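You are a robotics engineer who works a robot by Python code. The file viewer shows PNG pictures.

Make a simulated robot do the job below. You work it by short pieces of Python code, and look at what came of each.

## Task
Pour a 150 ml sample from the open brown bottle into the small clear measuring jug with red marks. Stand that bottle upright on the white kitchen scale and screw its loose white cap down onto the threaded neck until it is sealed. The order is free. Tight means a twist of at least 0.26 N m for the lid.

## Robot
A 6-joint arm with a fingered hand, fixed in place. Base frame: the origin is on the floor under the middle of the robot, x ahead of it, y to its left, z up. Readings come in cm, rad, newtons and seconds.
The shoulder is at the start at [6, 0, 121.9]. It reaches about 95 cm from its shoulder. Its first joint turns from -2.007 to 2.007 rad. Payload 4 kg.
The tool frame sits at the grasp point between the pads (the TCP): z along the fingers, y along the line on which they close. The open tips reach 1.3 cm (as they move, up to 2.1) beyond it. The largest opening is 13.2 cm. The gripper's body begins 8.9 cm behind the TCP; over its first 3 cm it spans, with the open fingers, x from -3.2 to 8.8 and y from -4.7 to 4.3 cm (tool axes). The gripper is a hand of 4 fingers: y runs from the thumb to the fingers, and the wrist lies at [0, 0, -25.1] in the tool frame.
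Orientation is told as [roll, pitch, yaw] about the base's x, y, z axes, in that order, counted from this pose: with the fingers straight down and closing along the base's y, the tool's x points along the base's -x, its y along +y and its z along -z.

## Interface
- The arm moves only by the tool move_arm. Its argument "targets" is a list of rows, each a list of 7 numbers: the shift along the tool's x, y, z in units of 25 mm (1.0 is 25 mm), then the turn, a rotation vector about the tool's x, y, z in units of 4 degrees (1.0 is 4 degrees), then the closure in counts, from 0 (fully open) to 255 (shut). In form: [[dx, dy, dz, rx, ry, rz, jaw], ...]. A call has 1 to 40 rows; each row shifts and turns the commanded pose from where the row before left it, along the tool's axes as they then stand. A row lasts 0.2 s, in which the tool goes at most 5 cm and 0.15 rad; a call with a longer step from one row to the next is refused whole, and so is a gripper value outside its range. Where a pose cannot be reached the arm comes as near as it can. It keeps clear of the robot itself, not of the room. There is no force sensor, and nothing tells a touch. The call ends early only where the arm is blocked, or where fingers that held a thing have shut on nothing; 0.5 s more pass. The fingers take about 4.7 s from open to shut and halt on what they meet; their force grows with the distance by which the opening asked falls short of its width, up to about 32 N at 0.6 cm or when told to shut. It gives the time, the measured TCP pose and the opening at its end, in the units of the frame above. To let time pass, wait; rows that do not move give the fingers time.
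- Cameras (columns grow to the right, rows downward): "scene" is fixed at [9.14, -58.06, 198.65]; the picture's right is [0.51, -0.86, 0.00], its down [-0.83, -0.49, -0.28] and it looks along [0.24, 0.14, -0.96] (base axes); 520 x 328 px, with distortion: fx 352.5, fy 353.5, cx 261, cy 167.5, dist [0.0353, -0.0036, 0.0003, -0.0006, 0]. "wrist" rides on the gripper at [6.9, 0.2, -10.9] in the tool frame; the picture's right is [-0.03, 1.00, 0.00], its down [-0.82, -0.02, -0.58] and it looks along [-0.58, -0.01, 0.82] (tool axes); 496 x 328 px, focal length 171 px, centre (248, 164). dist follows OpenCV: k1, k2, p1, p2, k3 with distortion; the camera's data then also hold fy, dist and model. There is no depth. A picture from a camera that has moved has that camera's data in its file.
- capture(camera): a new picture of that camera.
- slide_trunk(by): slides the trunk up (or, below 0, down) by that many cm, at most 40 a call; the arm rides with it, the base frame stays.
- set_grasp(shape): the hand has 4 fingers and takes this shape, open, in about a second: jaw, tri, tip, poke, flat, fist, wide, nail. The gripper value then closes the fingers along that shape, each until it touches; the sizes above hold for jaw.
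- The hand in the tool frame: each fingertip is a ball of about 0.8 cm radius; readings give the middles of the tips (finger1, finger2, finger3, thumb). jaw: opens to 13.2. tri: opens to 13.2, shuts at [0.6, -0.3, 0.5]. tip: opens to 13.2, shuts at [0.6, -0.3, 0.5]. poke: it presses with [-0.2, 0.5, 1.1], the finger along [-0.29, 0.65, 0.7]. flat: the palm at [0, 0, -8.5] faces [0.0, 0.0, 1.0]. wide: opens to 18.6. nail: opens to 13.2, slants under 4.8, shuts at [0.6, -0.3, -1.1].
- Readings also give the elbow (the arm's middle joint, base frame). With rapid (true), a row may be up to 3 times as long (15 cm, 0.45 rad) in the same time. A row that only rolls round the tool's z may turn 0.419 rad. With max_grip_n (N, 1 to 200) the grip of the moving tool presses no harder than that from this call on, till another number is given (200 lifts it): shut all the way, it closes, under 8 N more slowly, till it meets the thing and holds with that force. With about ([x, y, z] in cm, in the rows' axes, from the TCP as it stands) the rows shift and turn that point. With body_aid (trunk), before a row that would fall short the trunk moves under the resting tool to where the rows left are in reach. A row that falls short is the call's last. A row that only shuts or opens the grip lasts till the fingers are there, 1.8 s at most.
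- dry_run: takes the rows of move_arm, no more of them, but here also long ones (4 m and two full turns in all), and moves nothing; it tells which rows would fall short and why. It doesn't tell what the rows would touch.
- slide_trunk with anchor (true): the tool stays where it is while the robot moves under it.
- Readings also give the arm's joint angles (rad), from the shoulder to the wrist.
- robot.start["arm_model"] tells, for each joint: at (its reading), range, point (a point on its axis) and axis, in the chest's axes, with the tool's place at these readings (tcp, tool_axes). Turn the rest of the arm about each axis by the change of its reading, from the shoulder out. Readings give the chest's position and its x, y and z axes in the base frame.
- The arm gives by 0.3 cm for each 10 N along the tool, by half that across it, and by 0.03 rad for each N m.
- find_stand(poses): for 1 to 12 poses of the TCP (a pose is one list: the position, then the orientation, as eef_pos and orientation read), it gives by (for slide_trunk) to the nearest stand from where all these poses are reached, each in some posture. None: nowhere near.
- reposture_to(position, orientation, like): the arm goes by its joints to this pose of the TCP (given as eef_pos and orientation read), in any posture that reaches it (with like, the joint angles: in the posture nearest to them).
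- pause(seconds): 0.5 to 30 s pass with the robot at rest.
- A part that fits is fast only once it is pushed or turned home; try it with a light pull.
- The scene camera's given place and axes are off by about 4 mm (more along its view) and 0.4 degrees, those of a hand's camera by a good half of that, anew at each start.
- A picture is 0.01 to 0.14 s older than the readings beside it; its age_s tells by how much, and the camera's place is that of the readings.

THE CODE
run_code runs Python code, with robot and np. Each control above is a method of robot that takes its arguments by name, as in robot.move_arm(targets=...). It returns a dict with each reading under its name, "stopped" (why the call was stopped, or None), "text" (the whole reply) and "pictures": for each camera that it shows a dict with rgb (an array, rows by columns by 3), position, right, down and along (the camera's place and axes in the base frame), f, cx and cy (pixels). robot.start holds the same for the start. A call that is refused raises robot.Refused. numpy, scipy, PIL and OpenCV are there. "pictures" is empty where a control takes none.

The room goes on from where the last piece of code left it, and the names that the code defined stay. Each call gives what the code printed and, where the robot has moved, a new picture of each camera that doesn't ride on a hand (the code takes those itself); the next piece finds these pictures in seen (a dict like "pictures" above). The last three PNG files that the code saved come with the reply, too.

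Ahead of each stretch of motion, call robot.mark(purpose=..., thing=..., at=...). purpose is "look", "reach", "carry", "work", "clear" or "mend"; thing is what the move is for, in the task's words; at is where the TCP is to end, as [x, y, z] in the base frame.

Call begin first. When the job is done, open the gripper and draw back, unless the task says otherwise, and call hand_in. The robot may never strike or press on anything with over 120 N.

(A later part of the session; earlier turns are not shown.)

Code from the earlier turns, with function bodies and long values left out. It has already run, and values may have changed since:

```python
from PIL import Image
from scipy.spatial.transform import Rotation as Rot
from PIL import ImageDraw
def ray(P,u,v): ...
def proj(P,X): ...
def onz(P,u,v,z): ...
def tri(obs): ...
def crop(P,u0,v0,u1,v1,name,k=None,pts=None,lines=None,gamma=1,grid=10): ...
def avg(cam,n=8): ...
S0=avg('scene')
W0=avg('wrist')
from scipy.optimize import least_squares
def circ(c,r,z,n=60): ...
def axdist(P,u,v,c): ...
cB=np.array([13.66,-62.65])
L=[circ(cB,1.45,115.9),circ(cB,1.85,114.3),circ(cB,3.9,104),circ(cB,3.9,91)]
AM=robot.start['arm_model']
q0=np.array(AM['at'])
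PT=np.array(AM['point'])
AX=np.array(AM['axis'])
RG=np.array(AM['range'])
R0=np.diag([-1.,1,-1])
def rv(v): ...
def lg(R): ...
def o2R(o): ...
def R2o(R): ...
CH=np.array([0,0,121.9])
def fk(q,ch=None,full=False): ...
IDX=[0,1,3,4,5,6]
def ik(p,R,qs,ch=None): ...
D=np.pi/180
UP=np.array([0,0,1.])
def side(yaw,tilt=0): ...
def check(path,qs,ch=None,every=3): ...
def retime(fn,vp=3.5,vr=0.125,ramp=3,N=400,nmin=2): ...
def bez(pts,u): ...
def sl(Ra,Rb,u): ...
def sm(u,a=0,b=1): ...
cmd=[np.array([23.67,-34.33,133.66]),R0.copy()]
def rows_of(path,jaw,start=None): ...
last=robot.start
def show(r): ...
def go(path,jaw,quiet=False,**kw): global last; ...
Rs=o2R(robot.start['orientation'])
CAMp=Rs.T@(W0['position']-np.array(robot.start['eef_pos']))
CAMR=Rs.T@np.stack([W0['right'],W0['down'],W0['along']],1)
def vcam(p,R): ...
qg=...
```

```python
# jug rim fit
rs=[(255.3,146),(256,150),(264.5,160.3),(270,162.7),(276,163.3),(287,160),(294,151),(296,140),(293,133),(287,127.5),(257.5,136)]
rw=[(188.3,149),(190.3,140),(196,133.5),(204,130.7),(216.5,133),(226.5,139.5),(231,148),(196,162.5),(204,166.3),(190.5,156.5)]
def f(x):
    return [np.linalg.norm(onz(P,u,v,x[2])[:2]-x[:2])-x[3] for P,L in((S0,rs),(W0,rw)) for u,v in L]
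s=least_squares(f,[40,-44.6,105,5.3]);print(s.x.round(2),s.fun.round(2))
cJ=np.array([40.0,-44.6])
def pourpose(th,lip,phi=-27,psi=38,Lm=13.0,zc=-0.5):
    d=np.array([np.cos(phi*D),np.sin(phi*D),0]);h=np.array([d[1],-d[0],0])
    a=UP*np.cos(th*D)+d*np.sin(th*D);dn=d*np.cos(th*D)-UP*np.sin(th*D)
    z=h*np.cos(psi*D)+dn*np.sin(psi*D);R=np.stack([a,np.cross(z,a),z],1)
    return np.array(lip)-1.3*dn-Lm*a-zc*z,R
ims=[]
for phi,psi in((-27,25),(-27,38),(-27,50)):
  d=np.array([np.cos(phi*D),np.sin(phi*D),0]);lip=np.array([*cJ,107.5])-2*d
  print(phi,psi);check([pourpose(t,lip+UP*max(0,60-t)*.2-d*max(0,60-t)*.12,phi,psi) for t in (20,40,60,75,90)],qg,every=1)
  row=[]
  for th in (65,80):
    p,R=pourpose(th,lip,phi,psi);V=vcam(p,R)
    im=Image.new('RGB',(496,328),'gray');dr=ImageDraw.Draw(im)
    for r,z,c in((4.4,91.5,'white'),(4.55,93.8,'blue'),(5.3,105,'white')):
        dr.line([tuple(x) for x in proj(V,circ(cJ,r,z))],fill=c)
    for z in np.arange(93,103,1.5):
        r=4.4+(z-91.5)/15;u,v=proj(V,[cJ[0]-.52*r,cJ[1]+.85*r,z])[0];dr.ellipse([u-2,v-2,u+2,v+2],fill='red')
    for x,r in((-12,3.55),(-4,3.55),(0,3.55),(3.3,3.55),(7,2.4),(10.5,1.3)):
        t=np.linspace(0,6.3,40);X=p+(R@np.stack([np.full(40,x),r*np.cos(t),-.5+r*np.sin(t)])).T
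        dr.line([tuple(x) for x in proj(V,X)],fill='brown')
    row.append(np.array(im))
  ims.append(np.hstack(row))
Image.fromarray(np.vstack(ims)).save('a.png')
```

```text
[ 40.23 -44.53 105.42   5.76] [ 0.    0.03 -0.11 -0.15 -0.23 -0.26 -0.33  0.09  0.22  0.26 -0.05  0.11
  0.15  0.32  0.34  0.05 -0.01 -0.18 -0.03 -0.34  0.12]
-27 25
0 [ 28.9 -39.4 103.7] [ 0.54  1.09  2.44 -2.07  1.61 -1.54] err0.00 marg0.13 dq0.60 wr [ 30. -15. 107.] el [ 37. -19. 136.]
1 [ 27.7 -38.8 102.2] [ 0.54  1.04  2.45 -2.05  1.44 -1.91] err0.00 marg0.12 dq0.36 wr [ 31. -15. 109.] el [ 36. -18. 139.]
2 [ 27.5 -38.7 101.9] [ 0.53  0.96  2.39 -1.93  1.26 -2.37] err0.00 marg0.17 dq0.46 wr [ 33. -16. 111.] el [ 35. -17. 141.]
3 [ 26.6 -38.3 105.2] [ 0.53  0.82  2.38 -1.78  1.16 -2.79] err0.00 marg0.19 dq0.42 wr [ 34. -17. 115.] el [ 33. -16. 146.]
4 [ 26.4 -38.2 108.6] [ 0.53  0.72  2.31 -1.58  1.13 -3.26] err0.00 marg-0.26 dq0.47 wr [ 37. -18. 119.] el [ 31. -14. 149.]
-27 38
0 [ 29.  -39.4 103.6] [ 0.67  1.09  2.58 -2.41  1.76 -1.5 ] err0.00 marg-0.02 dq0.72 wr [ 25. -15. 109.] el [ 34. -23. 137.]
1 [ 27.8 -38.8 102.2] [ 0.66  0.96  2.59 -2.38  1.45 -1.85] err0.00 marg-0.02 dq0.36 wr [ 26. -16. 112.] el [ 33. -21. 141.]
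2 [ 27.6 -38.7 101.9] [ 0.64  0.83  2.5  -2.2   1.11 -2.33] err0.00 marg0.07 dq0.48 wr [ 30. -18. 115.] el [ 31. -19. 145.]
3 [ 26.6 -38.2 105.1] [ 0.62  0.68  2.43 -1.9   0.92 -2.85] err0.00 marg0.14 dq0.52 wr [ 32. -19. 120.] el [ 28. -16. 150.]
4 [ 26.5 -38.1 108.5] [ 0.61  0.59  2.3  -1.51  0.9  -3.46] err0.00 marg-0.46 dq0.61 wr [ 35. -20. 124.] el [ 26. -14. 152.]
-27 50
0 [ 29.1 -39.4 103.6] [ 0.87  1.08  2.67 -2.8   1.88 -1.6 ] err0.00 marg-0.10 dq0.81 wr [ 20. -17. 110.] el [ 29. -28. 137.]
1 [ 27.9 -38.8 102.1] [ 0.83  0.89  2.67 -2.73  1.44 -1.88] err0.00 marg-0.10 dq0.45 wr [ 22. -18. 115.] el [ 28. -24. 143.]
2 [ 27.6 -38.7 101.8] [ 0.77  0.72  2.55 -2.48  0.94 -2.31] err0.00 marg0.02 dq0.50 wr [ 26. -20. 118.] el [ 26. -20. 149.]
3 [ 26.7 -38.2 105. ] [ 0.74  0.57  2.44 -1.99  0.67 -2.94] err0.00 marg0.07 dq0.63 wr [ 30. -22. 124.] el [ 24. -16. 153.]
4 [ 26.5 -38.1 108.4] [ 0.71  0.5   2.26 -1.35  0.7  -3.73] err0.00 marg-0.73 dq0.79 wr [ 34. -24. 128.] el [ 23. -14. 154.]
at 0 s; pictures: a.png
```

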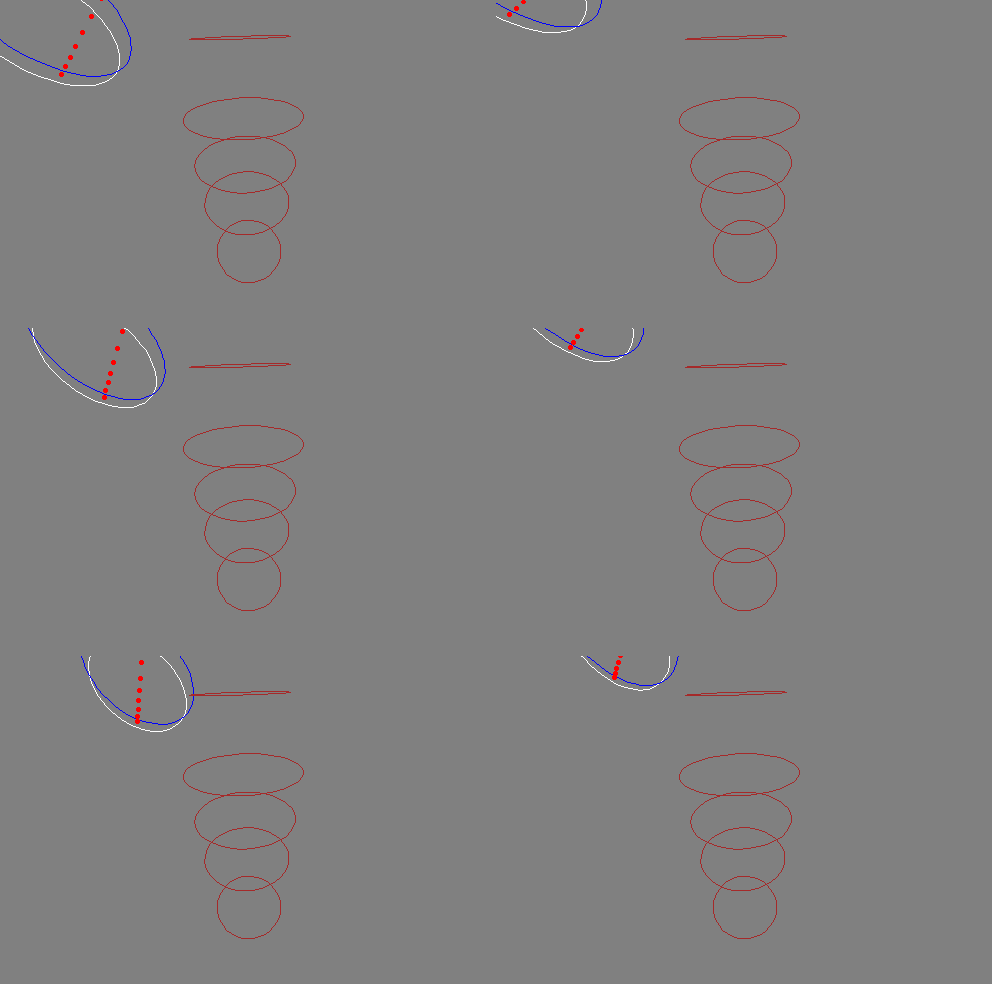

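```python
cJ=np.array([40.1,-44.6])
Rg=side(-55);pg=np.array([*cB,103.5]);hg=Rg[:,2]
Rpre=side(-52,8);ppre=pg-hg*9+UP*3.5
v=lg(cmd[1].T@Rpre);a=np.linalg.norm(v);vl=v/a*(a-2*np.pi);print(a/D)
Ra=cmd[1].copy();pa=cmd[0].copy()
fn=lambda u:(bez([pa,[22,-42,128],[14,-48,116],ppre],u),Ra@rv(vl*u))
path1=retime(fn,vr=0.143);print(len(path1));qg=check(path1+[(pg,Rg)],q0,every=2)
def pourpose(th,lip,phi=-68,psi=38,Lm=12.4,zc=-0.5):
    d=np.array([np.cos(phi*D),np.sin(phi*D),0]);h=np.array([-d[1],d[0],0])
    a=UP*np.cos(th*D)+d*np.sin(th*D);dn=d*np.cos(th*D)-UP*np.sin(th*D)
    z=h*np.cos(psi*D)+dn*np.sin(psi*D);R=np.stack([a,np.cross(z,a),z],1)
    return np.array(lip)-1.3*dn-Lm*a-zc*z,R
def simview(p,R):
    V=vcam(p,R)
    im=Image.new('RGB',(496,328),'gray');dr=ImageDraw.Draw(im)
    def ln(X,c):
        if ((X-V['position'])@V['along']).min()>1: dr.line([tuple(x) for x in proj(V,X)],fill=c)
    for r,z,c in((4.4,91.5,'white'),(4.55,93.8,'blue'),(5.6,105,'white')): ln(circ(cJ,r,z),c)
    for z in np.arange(93,103,1.5):
        r=4.4+(z-91.5)/12;ln(circ([cJ[0]-.52*r,cJ[1]+.85*r],.2,z),'red')
    for r,z in((3.55,91),(3.55,106.3),(1.3,113.5),(1.3,115.9)): ln(circ(cB,r,z),'brown')
    ln(circ([24.3,-46.9],1.65,92.6),'yellow');dr.rectangle([0,0,495,327],outline='black')
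    return np.array(im)
ims=[]
for phi,psi in((-68,30),(-68,42)):
  d=np.array([np.cos(phi*D),np.sin(phi*D),0]);lip=np.array([*cJ,109])
  print(phi,psi);check([pourpose(t,lip+UP*max(0,60-t)*.2-d*max(0,60-t)*.2,phi,psi) for t in (20,40,60,75,90,100)],qg,every=1)
  ims.append(np.hstack([simview(*pourpose(th,lip,phi,psi)) for th in (65,80,88)]))
ims.append(np.hstack([simview(*path1[i]) for i in (8,12,16)]));ims.append(np.hstack([simview(*path1[i]) for i in (20,24,-1)]))
Image.fromarray(np.vstack(ims)).save('a.png')
```

```text
141.36011136050317
30
0 [ 23.6 -34.5 133.5] [ 1.11  0.13  1.61  0.02  1.41 -2.66] err0.00 marg0.34 dq0.02 wr [ 23. -35. 159.] el [ 10.  -8. 160.]
2 [ 23.3 -35.7 132.5] [ 1.2   0.21  1.54  0.13  1.49 -2.62] err0.00 marg0.38 dq0.07 wr [ 21. -39. 157.] el [ 10. -11. 159.]
4 [ 22.7 -37.4 131. ] [ 1.32  0.32  1.48  0.27  1.57 -2.55] err0.00 marg0.44 dq0.07 wr [ 17. -44. 155.] el [ 10. -15. 158.]
6 [ 21.9 -38.9 129.4] [ 1.43  0.42  1.45  0.42  1.63 -2.46] err0.00 marg0.37 dq0.07 wr [ 13. -48. 151.] el [  9. -19. 156.]
8 [ 21.  -40.5 127.6] [ 1.53  0.51  1.45  0.55  1.67 -2.37] err0.00 marg0.33 dq0.07 wr [  8. -51. 146.] el [  7. -22. 154.]
10 [ 19.9 -42.  125.7] [ 1.62  0.59  1.47  0.68  1.69 -2.28] err0.00 marg0.32 dq0.07 wr [  4. -53. 141.] el [  5. -25. 152.]
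12 [ 18.8 -43.5 123.7] [ 1.7   0.67  1.52  0.82  1.69 -2.19] err0.00 marg0.26 dq0.07 wr [ -1. -53. 136.] el [  3. -27. 150.]
14 [ 17.5 -45.  121.6] [ 1.77  0.74  1.58  0.95  1.67 -2.11] err0.00 marg0.18 dq0.07 wr [ -5. -52. 131.] el [  0. -28. 148.]
16 [ 16.2 -46.4 119.4] [ 1.84  0.8   1.66  1.08  1.65 -2.04] err0.00 marg0.12 dq0.07 wr [ -8. -51. 125.] el [ -2. -30. 146.]
18 [ 14.9 -47.9 117.3] [ 1.89  0.86  1.74  1.22  1.61 -1.97] err0.00 marg0.06 dq0.07 wr [-10. -48. 121.] el [ -4. -30. 145.]
20 [ 13.5 -49.4 115.1] [ 1.94  0.9   1.84  1.37  1.58 -1.91] err0.00 marg0.02 dq0.08 wr [-11. -45. 117.] el [ -6. -31. 143.]
21 [ 12.9 -50.1 114. ] [ 1.95  0.92  1.89  1.46  1.56 -1.87] err0.00 marg0.00 dq0.08 wr [-11. -43. 115.] el [ -6. -31. 142.]
22 [ 12.2 -50.9 112.9] [ 1.96  0.94  1.93  1.54  1.54 -1.84] err0.00 marg-0.01 dq0.09 wr [-11. -42. 114.] el [ -7. -31. 142.]
23 [ 11.5 -51.6 111.8] [ 1.97  0.96  1.98  1.63  1.52 -1.81] err0.00 marg-0.01 dq0.09 wr [-11. -40. 113.] el [ -7. -31. 141.]
24 [ 10.8 -52.4 110.8] [ 1.97  0.97  2.03  1.73  1.51 -1.77] err0.00 marg-0.01 dq0.10 wr [-10. -39. 112.] el [ -7. -32. 141.]
25 [ 10.2 -53.2 109.7] [ 1.96  0.98  2.07  1.83  1.49 -1.73] err0.00 marg-0.01 dq0.10 wr [-10. -38. 111.] el [ -7. -32. 141.]
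26 [  9.5 -53.9 108.7] [ 1.95  0.98  2.11  1.94  1.47 -1.68] err0.00 marg0.00 dq0.11 wr [ -9. -37. 111.] el [ -7. -32. 140.]
27 [  9.  -54.6 107.8] [ 1.93  0.98  2.15  2.04  1.46 -1.63] err0.00 marg0.02 dq0.10 wr [ -8. -36. 111.] el [ -6. -32. 140.]
28 [  8.6 -55.1 107.2] [ 1.92  0.98  2.16  2.11  1.44 -1.59] err0.00 marg0.03 dq0.07 wr [ -7. -36. 110.] el [ -6. -32. 141.]
30 [ 13.7 -62.6 103.5] [ 1.73  1.18  1.91  2.37  1.54 -1.54] err0.00 marg0.22 dq0.26 wr [ -1. -42. 103.] el [  0. -37. 133.]
-68 30
0 [ 35.5 -32.2 105.7] [ 1.4   1.    2.43  1.89  1.48 -1.55] err0.00 marg0.13 dq0.52 wr [ 11. -29. 110.] el [ 12. -34. 140.]
1 [ 35.7 -32.6 104.2] [ 1.39  0.92  2.37  1.84  1.28 -1.1 ] err0.00 marg0.19 dq0.45 wr [ 12. -32. 112.] el [ 12. -33. 142.]
2 [ 36.3 -34.  103.7] [ 1.36  0.86  2.23  1.66  1.12 -0.54] err0.00 marg0.33 dq0.56 wr [ 14. -36. 115.] el [ 13. -31. 144.]
3 [ 35.9 -33.1 106.8] [ 1.35  0.76  2.18  1.45  1.08 -0.07] err0.00 marg0.38 dq0.46 wr [ 15. -38. 119.] el [ 12. -29. 148.]
4 [ 35.9 -32.9 110. ] [1.34 0.7  2.07 1.23 1.14 0.4 ] err0.00 marg0.49 dq0.47 wr [ 16. -41. 123.] el [ 12. -27. 149.]
5 [ 36.  -33.3 112.2] [1.33 0.69 1.98 1.12 1.22 0.69] err0.00 marg0.59 dq0.29 wr [ 17. -43. 125.] el [ 13. -27. 150.]
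-68 42
0 [ 35.5 -32.3 105.7] [ 1.32  0.99  2.59  2.18  1.58 -1.67] err0.00 marg-0.02 dq0.67 wr [ 12. -25. 111.] el [ 15. -34. 140.]
1 [ 35.7 -32.7 104.1] [ 1.31  0.84  2.52  2.13  1.24 -1.22] err0.00 marg0.05 dq0.45 wr [ 14. -28. 115.] el [ 14. -30. 145.]
2 [ 36.2 -34.1 103.6] [ 1.28  0.75  2.34  1.86  0.94 -0.59] err0.00 marg0.23 dq0.62 wr [ 16. -33. 118.] el [ 14. -28. 148.]
3 [ 35.9 -33.1 106.7] [1.28 0.64 2.24 1.48 0.86 0.  ] err0.00 marg0.33 dq0.60 wr [ 17. -36. 123.] el [ 14. -25. 151.]
4 [ 35.8 -33.  110. ] [1.27 0.6  2.08 1.13 0.96 0.57] err0.00 marg0.49 dq0.57 wr [ 18. -40. 127.] el [ 13. -24. 152.]
5 [ 35.9 -33.3 112.1] [1.26 0.61 1.94 0.97 1.1  0.88] err0.00 marg0.62 dq0.31 wr [ 20. -43. 129.] el [ 14. -24. 152.]
at 0 s; pictures: a.png
```

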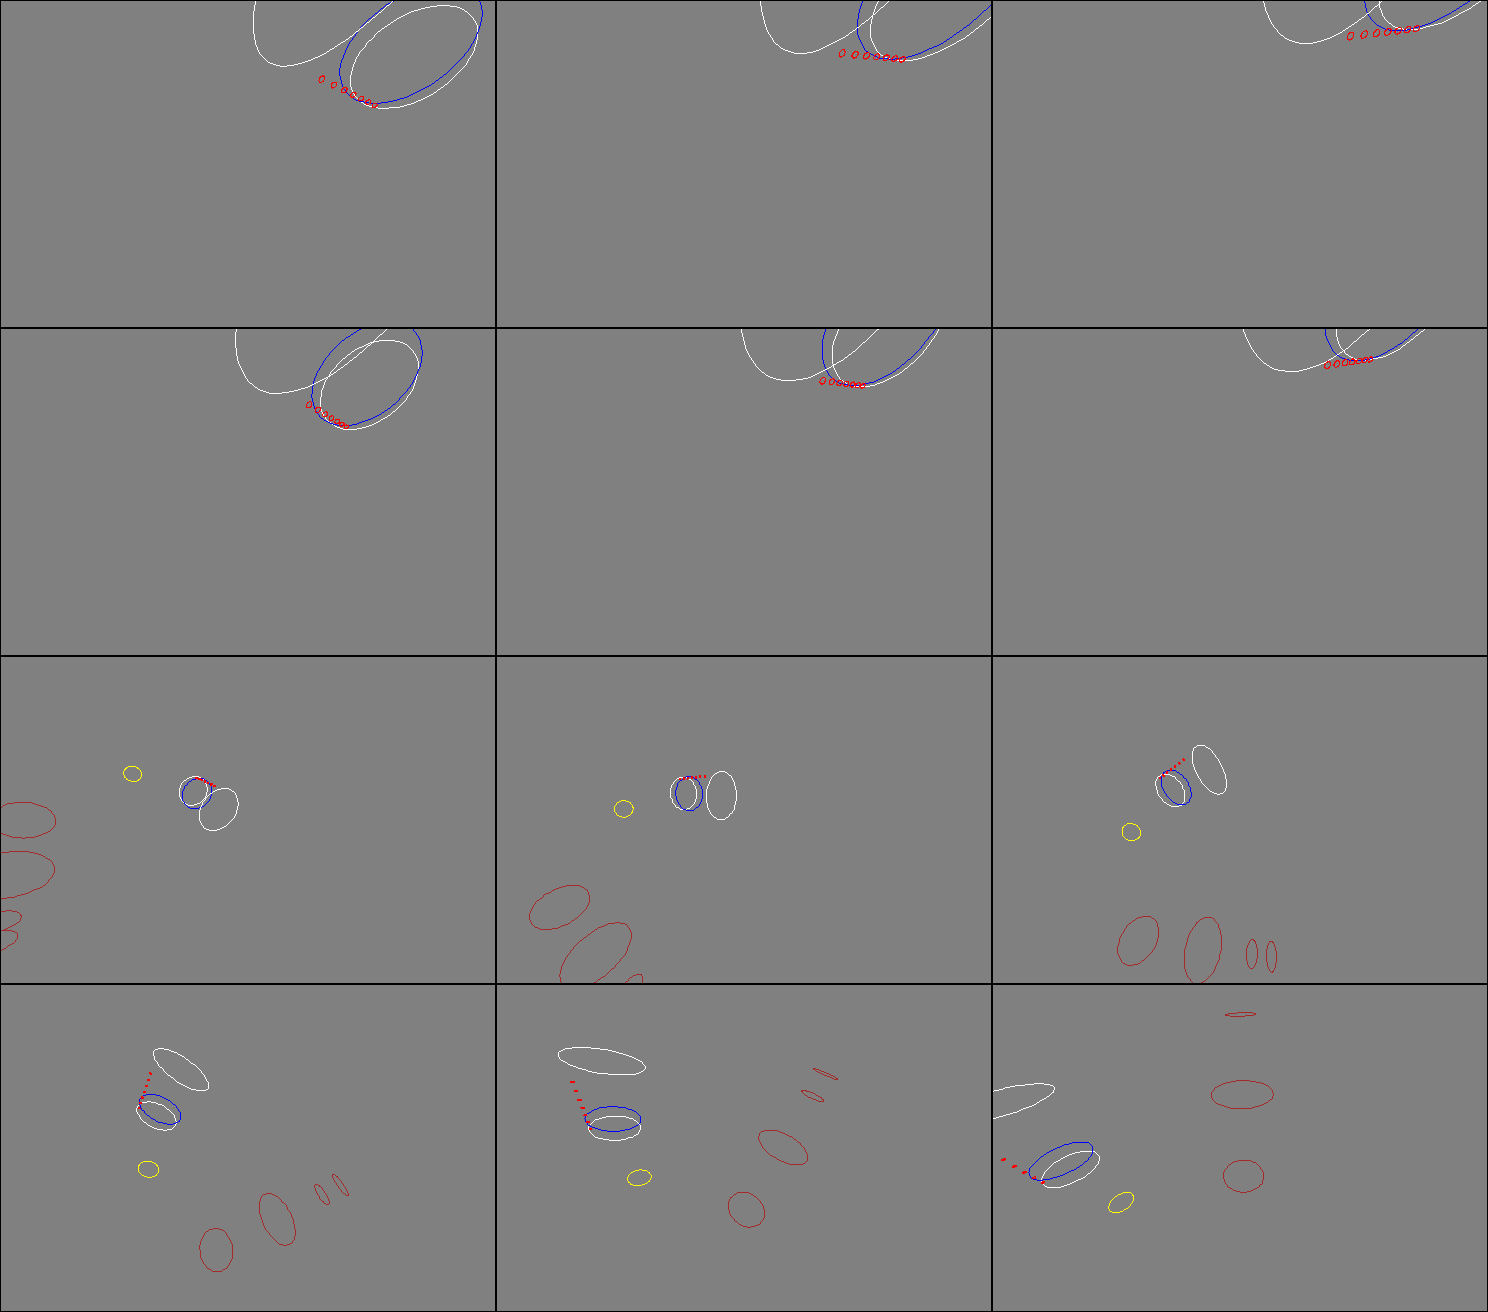

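```python
YG=-62
Rg=side(YG);pg=np.array([*cB,103.5]);hg=Rg[:,2]
Rpre=side(YG+3,10);ppre=pg-hg*8+UP*3
qpre,e=ik(ppre,Rpre,qg);print(qpre.round(2),e, ik(pg,Rg,qg)[0].round(2))
def handpts(p,R,w=8.2):
    L=[[sx*3,sy*w,z] for sx in(-1,1) for sy in(-1,1) for z in(1.3,-3,-6)]+[[8.8,sy*2.5,z] for sy in(-1,1) for z in(-8.9,-13)]+[[sx*3.5,sy*4.7,z] for sx in(-1,1) for sy in(-1,1) for z in(-8.5,-14)]
    return p+np.array(L)@R.T
def clr(path,c,r,ztop,w=8.2):
    out=[]
    for p,R in path:
        X=handpts(p,R,w);dr=np.linalg.norm(X[:,:2]-c,axis=1)-r;dz=X[:,2]-ztop
        out.append(np.where((dr<0)&(dz<0),np.maximum(dr,dz),np.hypot(np.maximum(dr,0),np.maximum(dz,0))).min())
    return np.round(out,1)
qs,_=ik(*cmd,q0)
path1=retime(lambda u:fk(qs+(qpre-qs)*u),vr=0.143);print(len(path1));check(path1,qs)
print(clr(path1,cB,3.6,116));print(clr(path1,cJ,6,106))
print(robot.dry_run(targets=rows_of(path1,0))['text'])
Image.fromarray(np.vstack([np.hstack([simview(*path1[i]) for i in I]) for I in((8,12,16),(20,24,-1))])).save('a.png')
```

```text
[ 1.82  0.96  0.    2.26  2.36  1.45 -1.63] 3.5810839496779174e-14 [ 1.67  1.17  0.    1.98  2.55  1.58 -1.58]
31
0 [ 23.9 -34.1 133.2] [ 1.1   0.13  1.62  0.02  1.4  -2.66] err0.00 marg0.35 dq0.02 wr [ 24. -35. 158.] el [ 10.  -8. 160.]
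3 [ 26.2 -32.3 129.2] [ 1.17  0.21  1.68  0.24  1.41 -2.56] err0.00 marg0.44 dq0.09 wr [ 22. -38. 153.] el [ 11. -11. 159.]
6 [ 28.9 -31.1 126.2] [ 1.25  0.3   1.76  0.5   1.41 -2.44] err0.00 marg0.56 dq0.09 wr [ 20. -41. 147.] el [ 11. -14. 158.]
9 [ 31.4 -31.6 124.7] [ 1.33  0.39  1.82  0.76  1.42 -2.33] err0.00 marg0.59 dq0.08 wr [ 17. -43. 141.] el [ 10. -18. 157.]
12 [ 32.9 -33.9 123.9] [ 1.41  0.48  1.89  1.01  1.42 -2.22] err0.00 marg0.55 dq0.08 wr [ 13. -44. 136.] el [ 10. -21. 155.]
15 [ 33.1 -37.9 123. ] [ 1.48  0.57  1.96  1.25  1.43 -2.12] err0.00 marg0.47 dq0.08 wr [ 10. -44. 130.] el [  8. -24. 153.]
18 [ 31.5 -42.9 121.5] [ 1.56  0.65  2.02  1.49  1.43 -2.01] err0.00 marg0.40 dq0.08 wr [  7. -43. 125.] el [  6. -27. 151.]
21 [ 27.8 -48.1 118.8] [ 1.63  0.74  2.09  1.73  1.44 -1.9 ] err0.00 marg0.32 dq0.08 wr [  4. -42. 121.] el [  4. -29. 148.]
24 [ 22.  -52.5 114.9] [ 1.7   0.83  2.15  1.98  1.44 -1.8 ] err0.00 marg0.25 dq0.08 wr [  1. -39. 117.] el [  2. -31. 146.]
27 [ 14.6 -55.2 109.8] [ 1.78  0.91  2.22  2.22  1.45 -1.69] err0.00 marg0.17 dq0.08 wr [ -2. -36. 113.] el [ -1. -32. 143.]
30 [  9.9 -55.6 106.5] [ 1.82  0.96  2.26  2.36  1.45 -1.63] err0.00 marg0.13 dq0.02 wr [ -3. -34. 111.] el [ -3. -33. 141.]
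[23.9 23.4 23.2 23.4 24.1 24.5 23.9 23.4 23.  22.8 22.1 20.9 19.9 19.
 18.2 17.5 17.  16.3 14.2 12.4 10.8  8.8  5.8  3.2  0.8 -1.4 -1.8  0.4
  3.5  5.5  6.3]
[26.8 25.4 23.4 21.4 19.6 18.1 16.7 15.5 14.5 13.6 12.9 12.1 11.5 10.8
 10.2  9.6  9.   8.5  8.   7.5  7.2  7.   7.2  7.7  8.7 10.1 11.9 14.1
 16.1 17.4 18. ]
every row is in reach
fingertips at the last pose, as now bent (base frame): [[3.9, -60.1, 108.2], [3.6, -59.5, 104.6], [16.3, -51.9, 104.6], [16.6, -52.5, 108.2]]
at 0 s; pictures: scene, a.png
```

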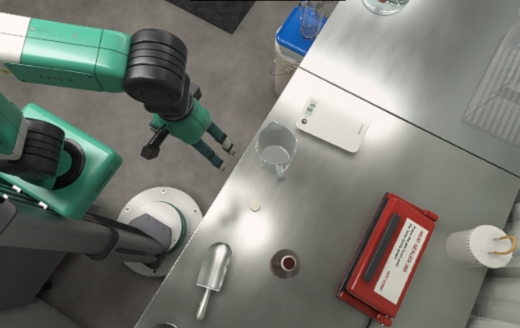

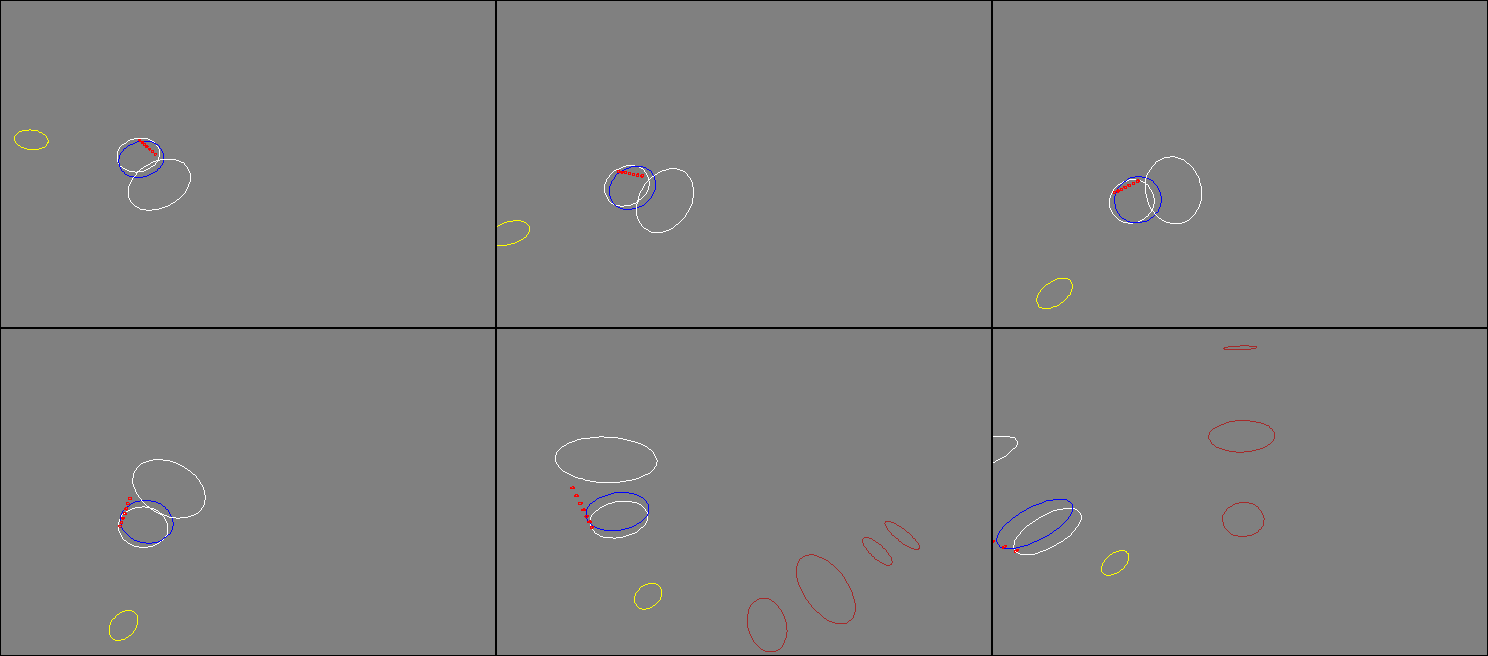

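```python
Rpre=side(YG+4,14);ppre=pg-hg*8+UP*3.5
qpre,e=ik(ppre,Rpre,qg)
pa=cmd[0].copy()
fnA=lambda u:(bez([pa,[26,-36,127],[27,-41,122],[22,-45,117],ppre],u),fk(qs+(qpre-qs)*u)[1])
path1=retime(fnA,vr=0.143);print(len(path1));check(path1,qs,every=2)
print(clr(path1,cB,3.6,116));print(clr(path1,cJ,6,106))
print(robot.dry_run(targets=rows_of(path1,0))['text'])
Image.fromarray(np.vstack([np.hstack([simview(*fnA(i)) for i in I]) for I in((.4,.5,.6),(.7,.8,1))])).save('a.png')
```

```text
31
0 [ 23.8 -34.4 133.4] [ 1.11  0.13  1.61  0.02  1.41 -2.66] err0.00 marg0.34 dq0.02 wr [ 23. -35. 159.] el [ 10.  -8. 160.]
2 [ 24.3 -34.9 131.9] [ 1.18  0.2   1.58  0.15  1.45 -2.62] err0.00 marg0.38 dq0.08 wr [ 22. -38. 157.] el [ 10. -11. 159.]
4 [ 24.8 -35.6 130. ] [ 1.28  0.29  1.56  0.31  1.5  -2.55] err0.00 marg0.45 dq0.08 wr [ 19. -43. 153.] el [ 10. -14. 158.]
6 [ 25.1 -36.6 128.3] [ 1.37  0.37  1.57  0.47  1.53 -2.47] err0.00 marg0.48 dq0.07 wr [ 16. -46. 150.] el [ 10. -17. 157.]
8 [ 25.3 -37.6 126.6] [ 1.44  0.44  1.6   0.61  1.54 -2.38] err0.00 marg0.46 dq0.07 wr [ 12. -48. 145.] el [  9. -20. 156.]
10 [ 25.2 -38.7 125. ] [ 1.52  0.5   1.65  0.75  1.54 -2.3 ] err0.00 marg0.44 dq0.07 wr [  9. -49. 141.] el [  7. -22. 154.]
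12 [ 24.8 -39.9 123.4] [ 1.59  0.56  1.72  0.89  1.52 -2.22] err0.00 marg0.37 dq0.07 wr [  5. -49. 136.] el [  6. -24. 153.]
14 [ 24.2 -41.2 121.8] [ 1.65  0.61  1.8   1.02  1.5  -2.15] err0.00 marg0.30 dq0.07 wr [  2. -48. 132.] el [  4. -25. 152.]
16 [ 23.3 -42.6 120.2] [ 1.71  0.66  1.89  1.17  1.47 -2.09] err0.00 marg0.25 dq0.07 wr [ -0. -46. 128.] el [  2. -26. 151.]
18 [ 22.1 -44.2 118.5] [ 1.76  0.7   1.98  1.32  1.45 -2.03] err0.00 marg0.20 dq0.08 wr [ -2. -44. 124.] el [  1. -27. 149.]
20 [ 20.6 -45.8 116.7] [ 1.8   0.74  2.07  1.48  1.43 -1.98] err0.00 marg0.15 dq0.08 wr [ -4. -41. 121.] el [ -1. -28. 148.]
22 [ 18.8 -47.7 114.8] [ 1.83  0.78  2.15  1.65  1.41 -1.92] err0.00 marg0.12 dq0.09 wr [ -4. -39. 118.] el [ -2. -29. 147.]
24 [ 16.6 -49.7 112.7] [ 1.85  0.82  2.21  1.84  1.4  -1.85] err0.00 marg0.10 dq0.10 wr [ -5. -36. 116.] el [ -3. -30. 146.]
26 [ 14.  -52.  110.4] [ 1.85  0.86  2.26  2.04  1.39 -1.76] err0.00 marg0.10 dq0.10 wr [ -4. -35. 115.] el [ -3. -31. 145.]
28 [ 11.2 -54.5 108.1] [ 1.83  0.89  2.27  2.24  1.36 -1.64] err0.00 marg0.12 dq0.10 wr [ -3. -35. 113.] el [ -3. -32. 144.]
30 [  9.9 -55.6 107. ] [ 1.82  0.9   2.26  2.33  1.34 -1.58] err0.00 marg0.13 dq0.03 wr [ -3. -35. 113.] el [ -2. -32. 143.]
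[23.8 23.1 22.2 21.4 20.8 20.4 19.3 18.1 16.7 15.6 14.8 14.4 14.3 13.8
 13.5 13.7 13.9 12.4 11.1  9.7  7.7  5.8  3.7  2.2  1.3  1.4  1.4  2.6
  4.3  5.6  6.1]
[27.1 26.2 24.9 23.5 22.2 20.9 19.7 18.7 17.7 16.8 16.1 15.5 14.9 14.5
 14.2 13.9 13.7 13.5 13.4 13.3 13.2 13.2 13.3 13.4 13.4 13.7 14.3 15.3
 16.6 17.6 18. ]
every row is in reach
fingertips at the last pose, as now bent (base frame): [[4.1, -60.3, 108.6], [3.7, -59.5, 105.1], [16.2, -51.7, 105.1], [16.7, -52.4, 108.6]]
at 0 s; pictures: scene, a.png
```

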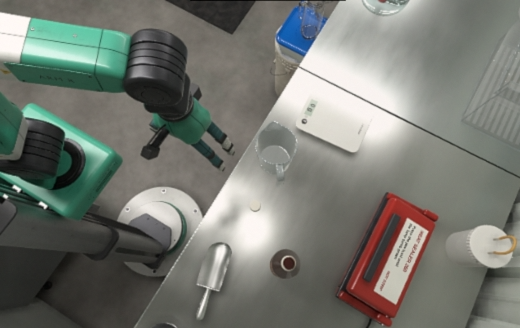

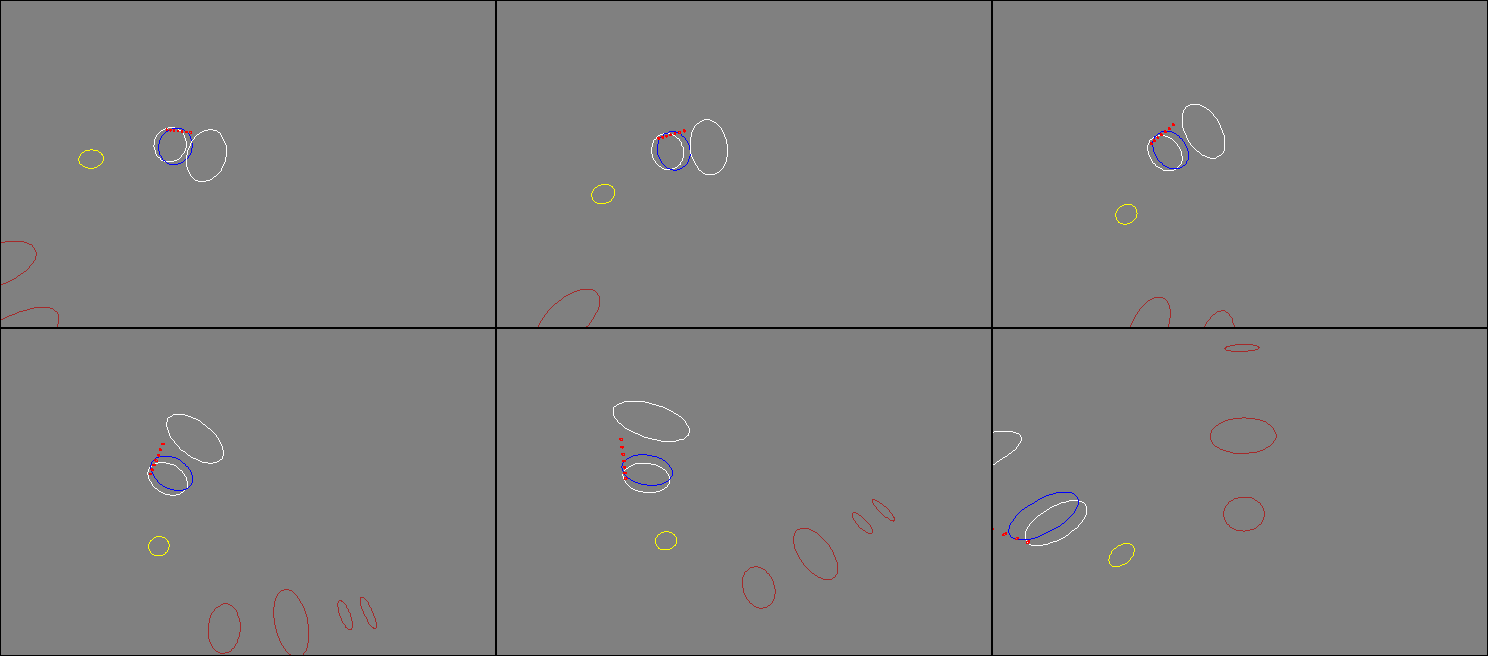

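```python
ppre=pg-hg*9.5+UP*4
qpre,e=ik(ppre,Rpre,qg)
fnA=lambda u:(bez([pa,[26,-36,127],[27,-41,122],[21,-43.5,117],ppre],u),fk(qs+(qpre-qs)*u)[1])
full=retime(fnA,vr=0.143);check(full,qs,every=6);print(clr(full,cB,3.6,116).min())
uA=0.72
path=retime(lambda u:fnA(u*uA),vr=0.143)
robot.mark(purpose='reach',thing='open brown bottle',at=[float(x) for x in pg])
go(path,0)
W1=avg('wrist');crop(W1,0,0,496,328,'a.png',k=3,grid=50)
```

```text
0 [ 23.8 -34.4 133.4] [ 1.11  0.13  1.61  0.02  1.41 -2.66] err0.00 marg0.34 dq0.02 wr [ 23. -35. 159.] el [ 10.  -8. 160.]
6 [ 25.1 -36.5 128.3] [ 1.36  0.37  1.57  0.46  1.54 -2.47] err0.00 marg0.47 dq0.07 wr [ 16. -46. 150.] el [ 10. -17. 157.]
12 [ 24.6 -39.6 123.4] [ 1.59  0.56  1.73  0.88  1.53 -2.22] err0.00 marg0.37 dq0.07 wr [  5. -49. 136.] el [  6. -24. 153.]
18 [ 21.7 -43.4 118.6] [ 1.77  0.69  2.    1.3   1.45 -2.04] err0.00 marg0.18 dq0.07 wr [ -3. -43. 124.] el [  0. -27. 150.]
24 [ 15.8 -48.5 113. ] [ 1.88  0.81  2.25  1.81  1.41 -1.87] err0.00 marg0.08 dq0.09 wr [ -5. -35. 116.] el [ -3. -29. 146.]
30 [  9.2 -54.3 107.5] [ 1.85  0.88  2.3   2.31  1.35 -1.6 ] err0.00 marg0.10 dq0.03 wr [ -4. -34. 114.] el [ -3. -31. 144.]
2.6
t 5.2 stop None pos [19.71, -45.24, 116.43] dpos [0.09 0.01 0.03] drot(deg,base) [ 0.11 -0.32  0.03] w 13.18 
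 tips [[1.78, 7.41, 0.48], [-1.82, 7.44, 0.47], [-1.81, -7.43, 0.47], [1.84, -7.4, 0.55]] 
 q [1.831, 0.744, 0.0, 2.117, 1.494, 1.433, -1.981] chest [-0.09, 0.03, 121.86]
at 5 s; pictures: scene, a.png
```

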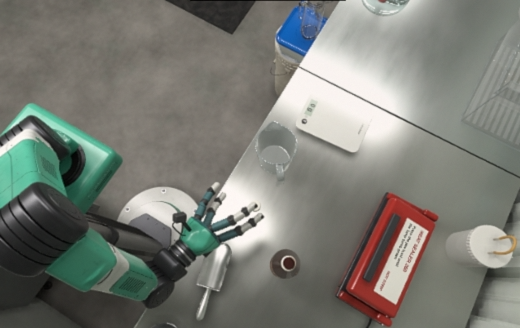

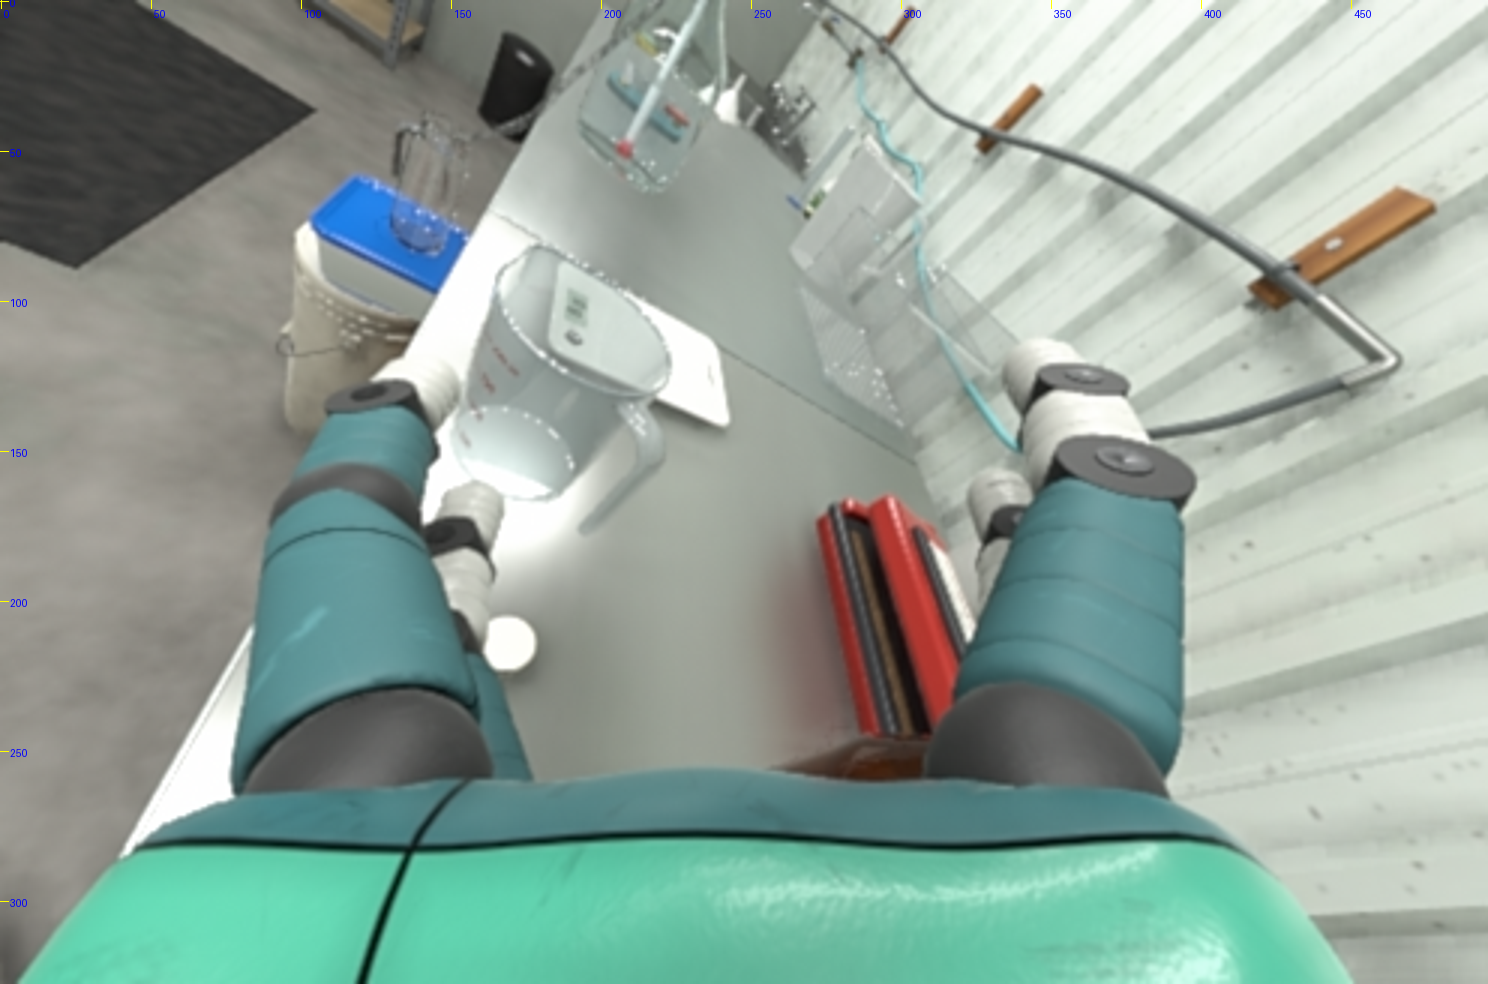

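```python
crop(W1,140,72,250,182,'a.png',gamma=1.8)
crop(W1,150,195,190,235,'b.png',gamma=3,k=12)
print('cap',tri([(S0,254.7,205.2),(W0,201.7,77.8),(W1,169.3,214)]))
print('btn',tri([(S0,303.7,120.7),(W0,216.4,169),(W1,191,112)]),tri([(W0,216.4,169),(W1,191,112)]))
print('seam',tri([(S0,298,66.3),(W0,248.5,197.5),(W1,163,69.5)]),tri([(W0,248.5,197.5),(W1,163,69.5)]))
S1=avg('scene');crop(S1,130,170,280,328,'c.png')
```

```text
cap (array([ 24.38, -46.69,  93.01]), [0.27, 0.18, 0.43])
btn (array([ 55.68, -46.52,  93.05]), [0.28, 0.54, 0.37]) (array([ 54.33, -46.24,  94.15]), [0.33, 0.33])
seam (array([ 73.53, -35.03,  90.79]), [0.3, 0.33, 0.08]) (array([ 72.42, -35.15,  91.45]), [0.02, 0.02])
at 5 s; pictures: a.png, b.png, c.png
```

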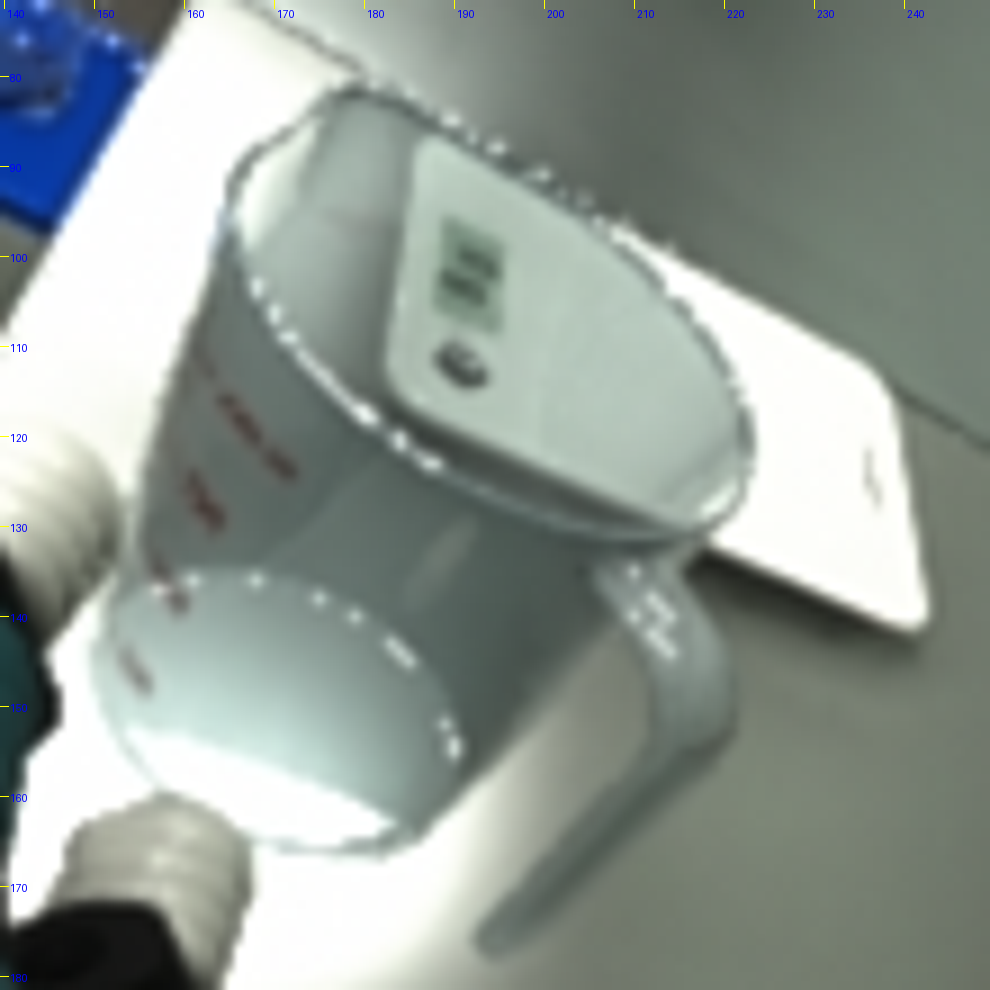

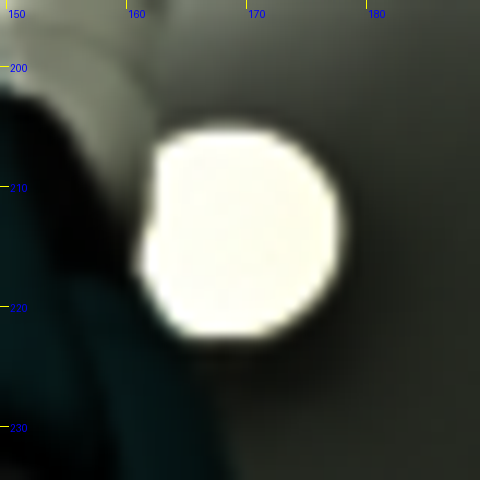

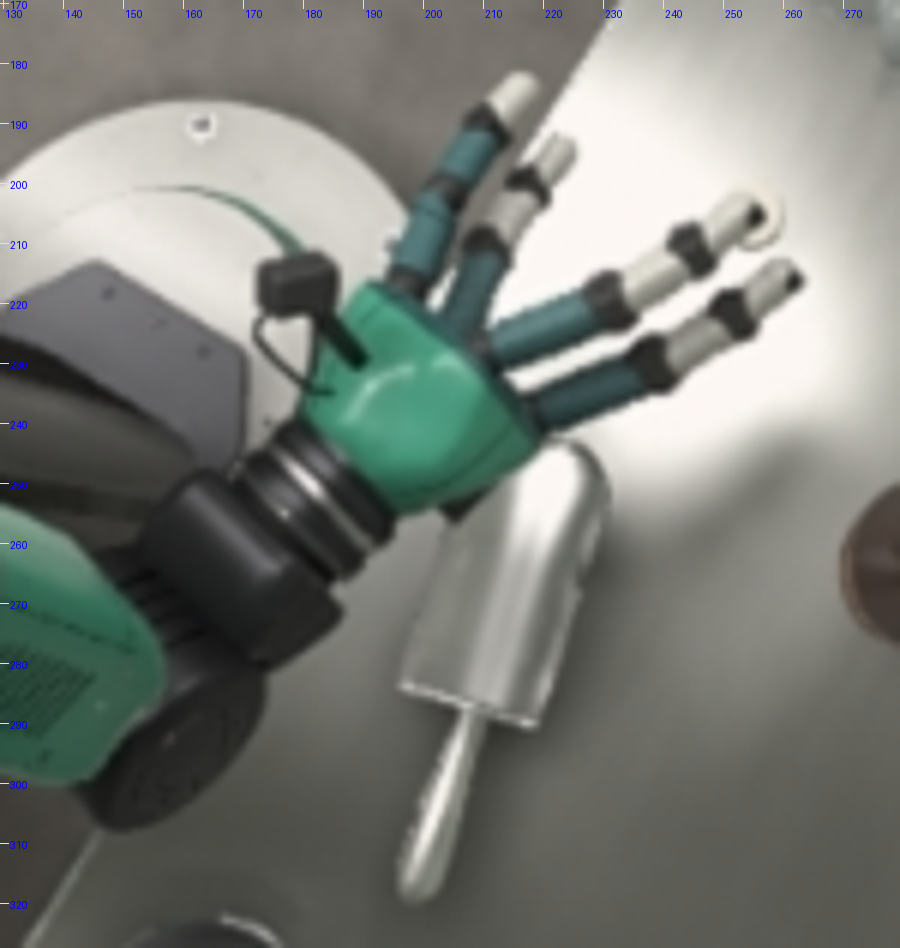

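```python
LOG=[dict(r=robot.start,S=S0,W=W0),dict(r=last,S=S1,W=W1)]
def snap(n=8):
    S=avg('scene',n);W=avg('wrist',n);LOG.append(dict(r=last,S=S,W=W));return S,W
path=retime(lambda u:fnA(uA+u*(1-uA)),vr=0.135)
go(path,0)
S2,W2=snap();crop(W2,0,0,496,328,'a.png',k=3,grid=50);crop(W2,195,0,305,215,'b.png',k=5,gamma=.7)
```

```text
t 8.0 stop None pos [9.24, -54.42, 107.47] dpos [ 0.04 -0.16 -0.03] drot(deg,base) [-0.22  0.17  0.13] w 13.18 
 tips [[1.78, 7.41, 0.48], [-1.82, 7.44, 0.47], [-1.81, -7.43, 0.47], [1.84, -7.4, 0.55]] 
 q [1.85, 0.89, 0.0, 2.295, 2.313, 1.358, -1.609] chest [-0.09, -0.01, 121.86]
at 8 s; pictures: scene, a.png, b.png
```

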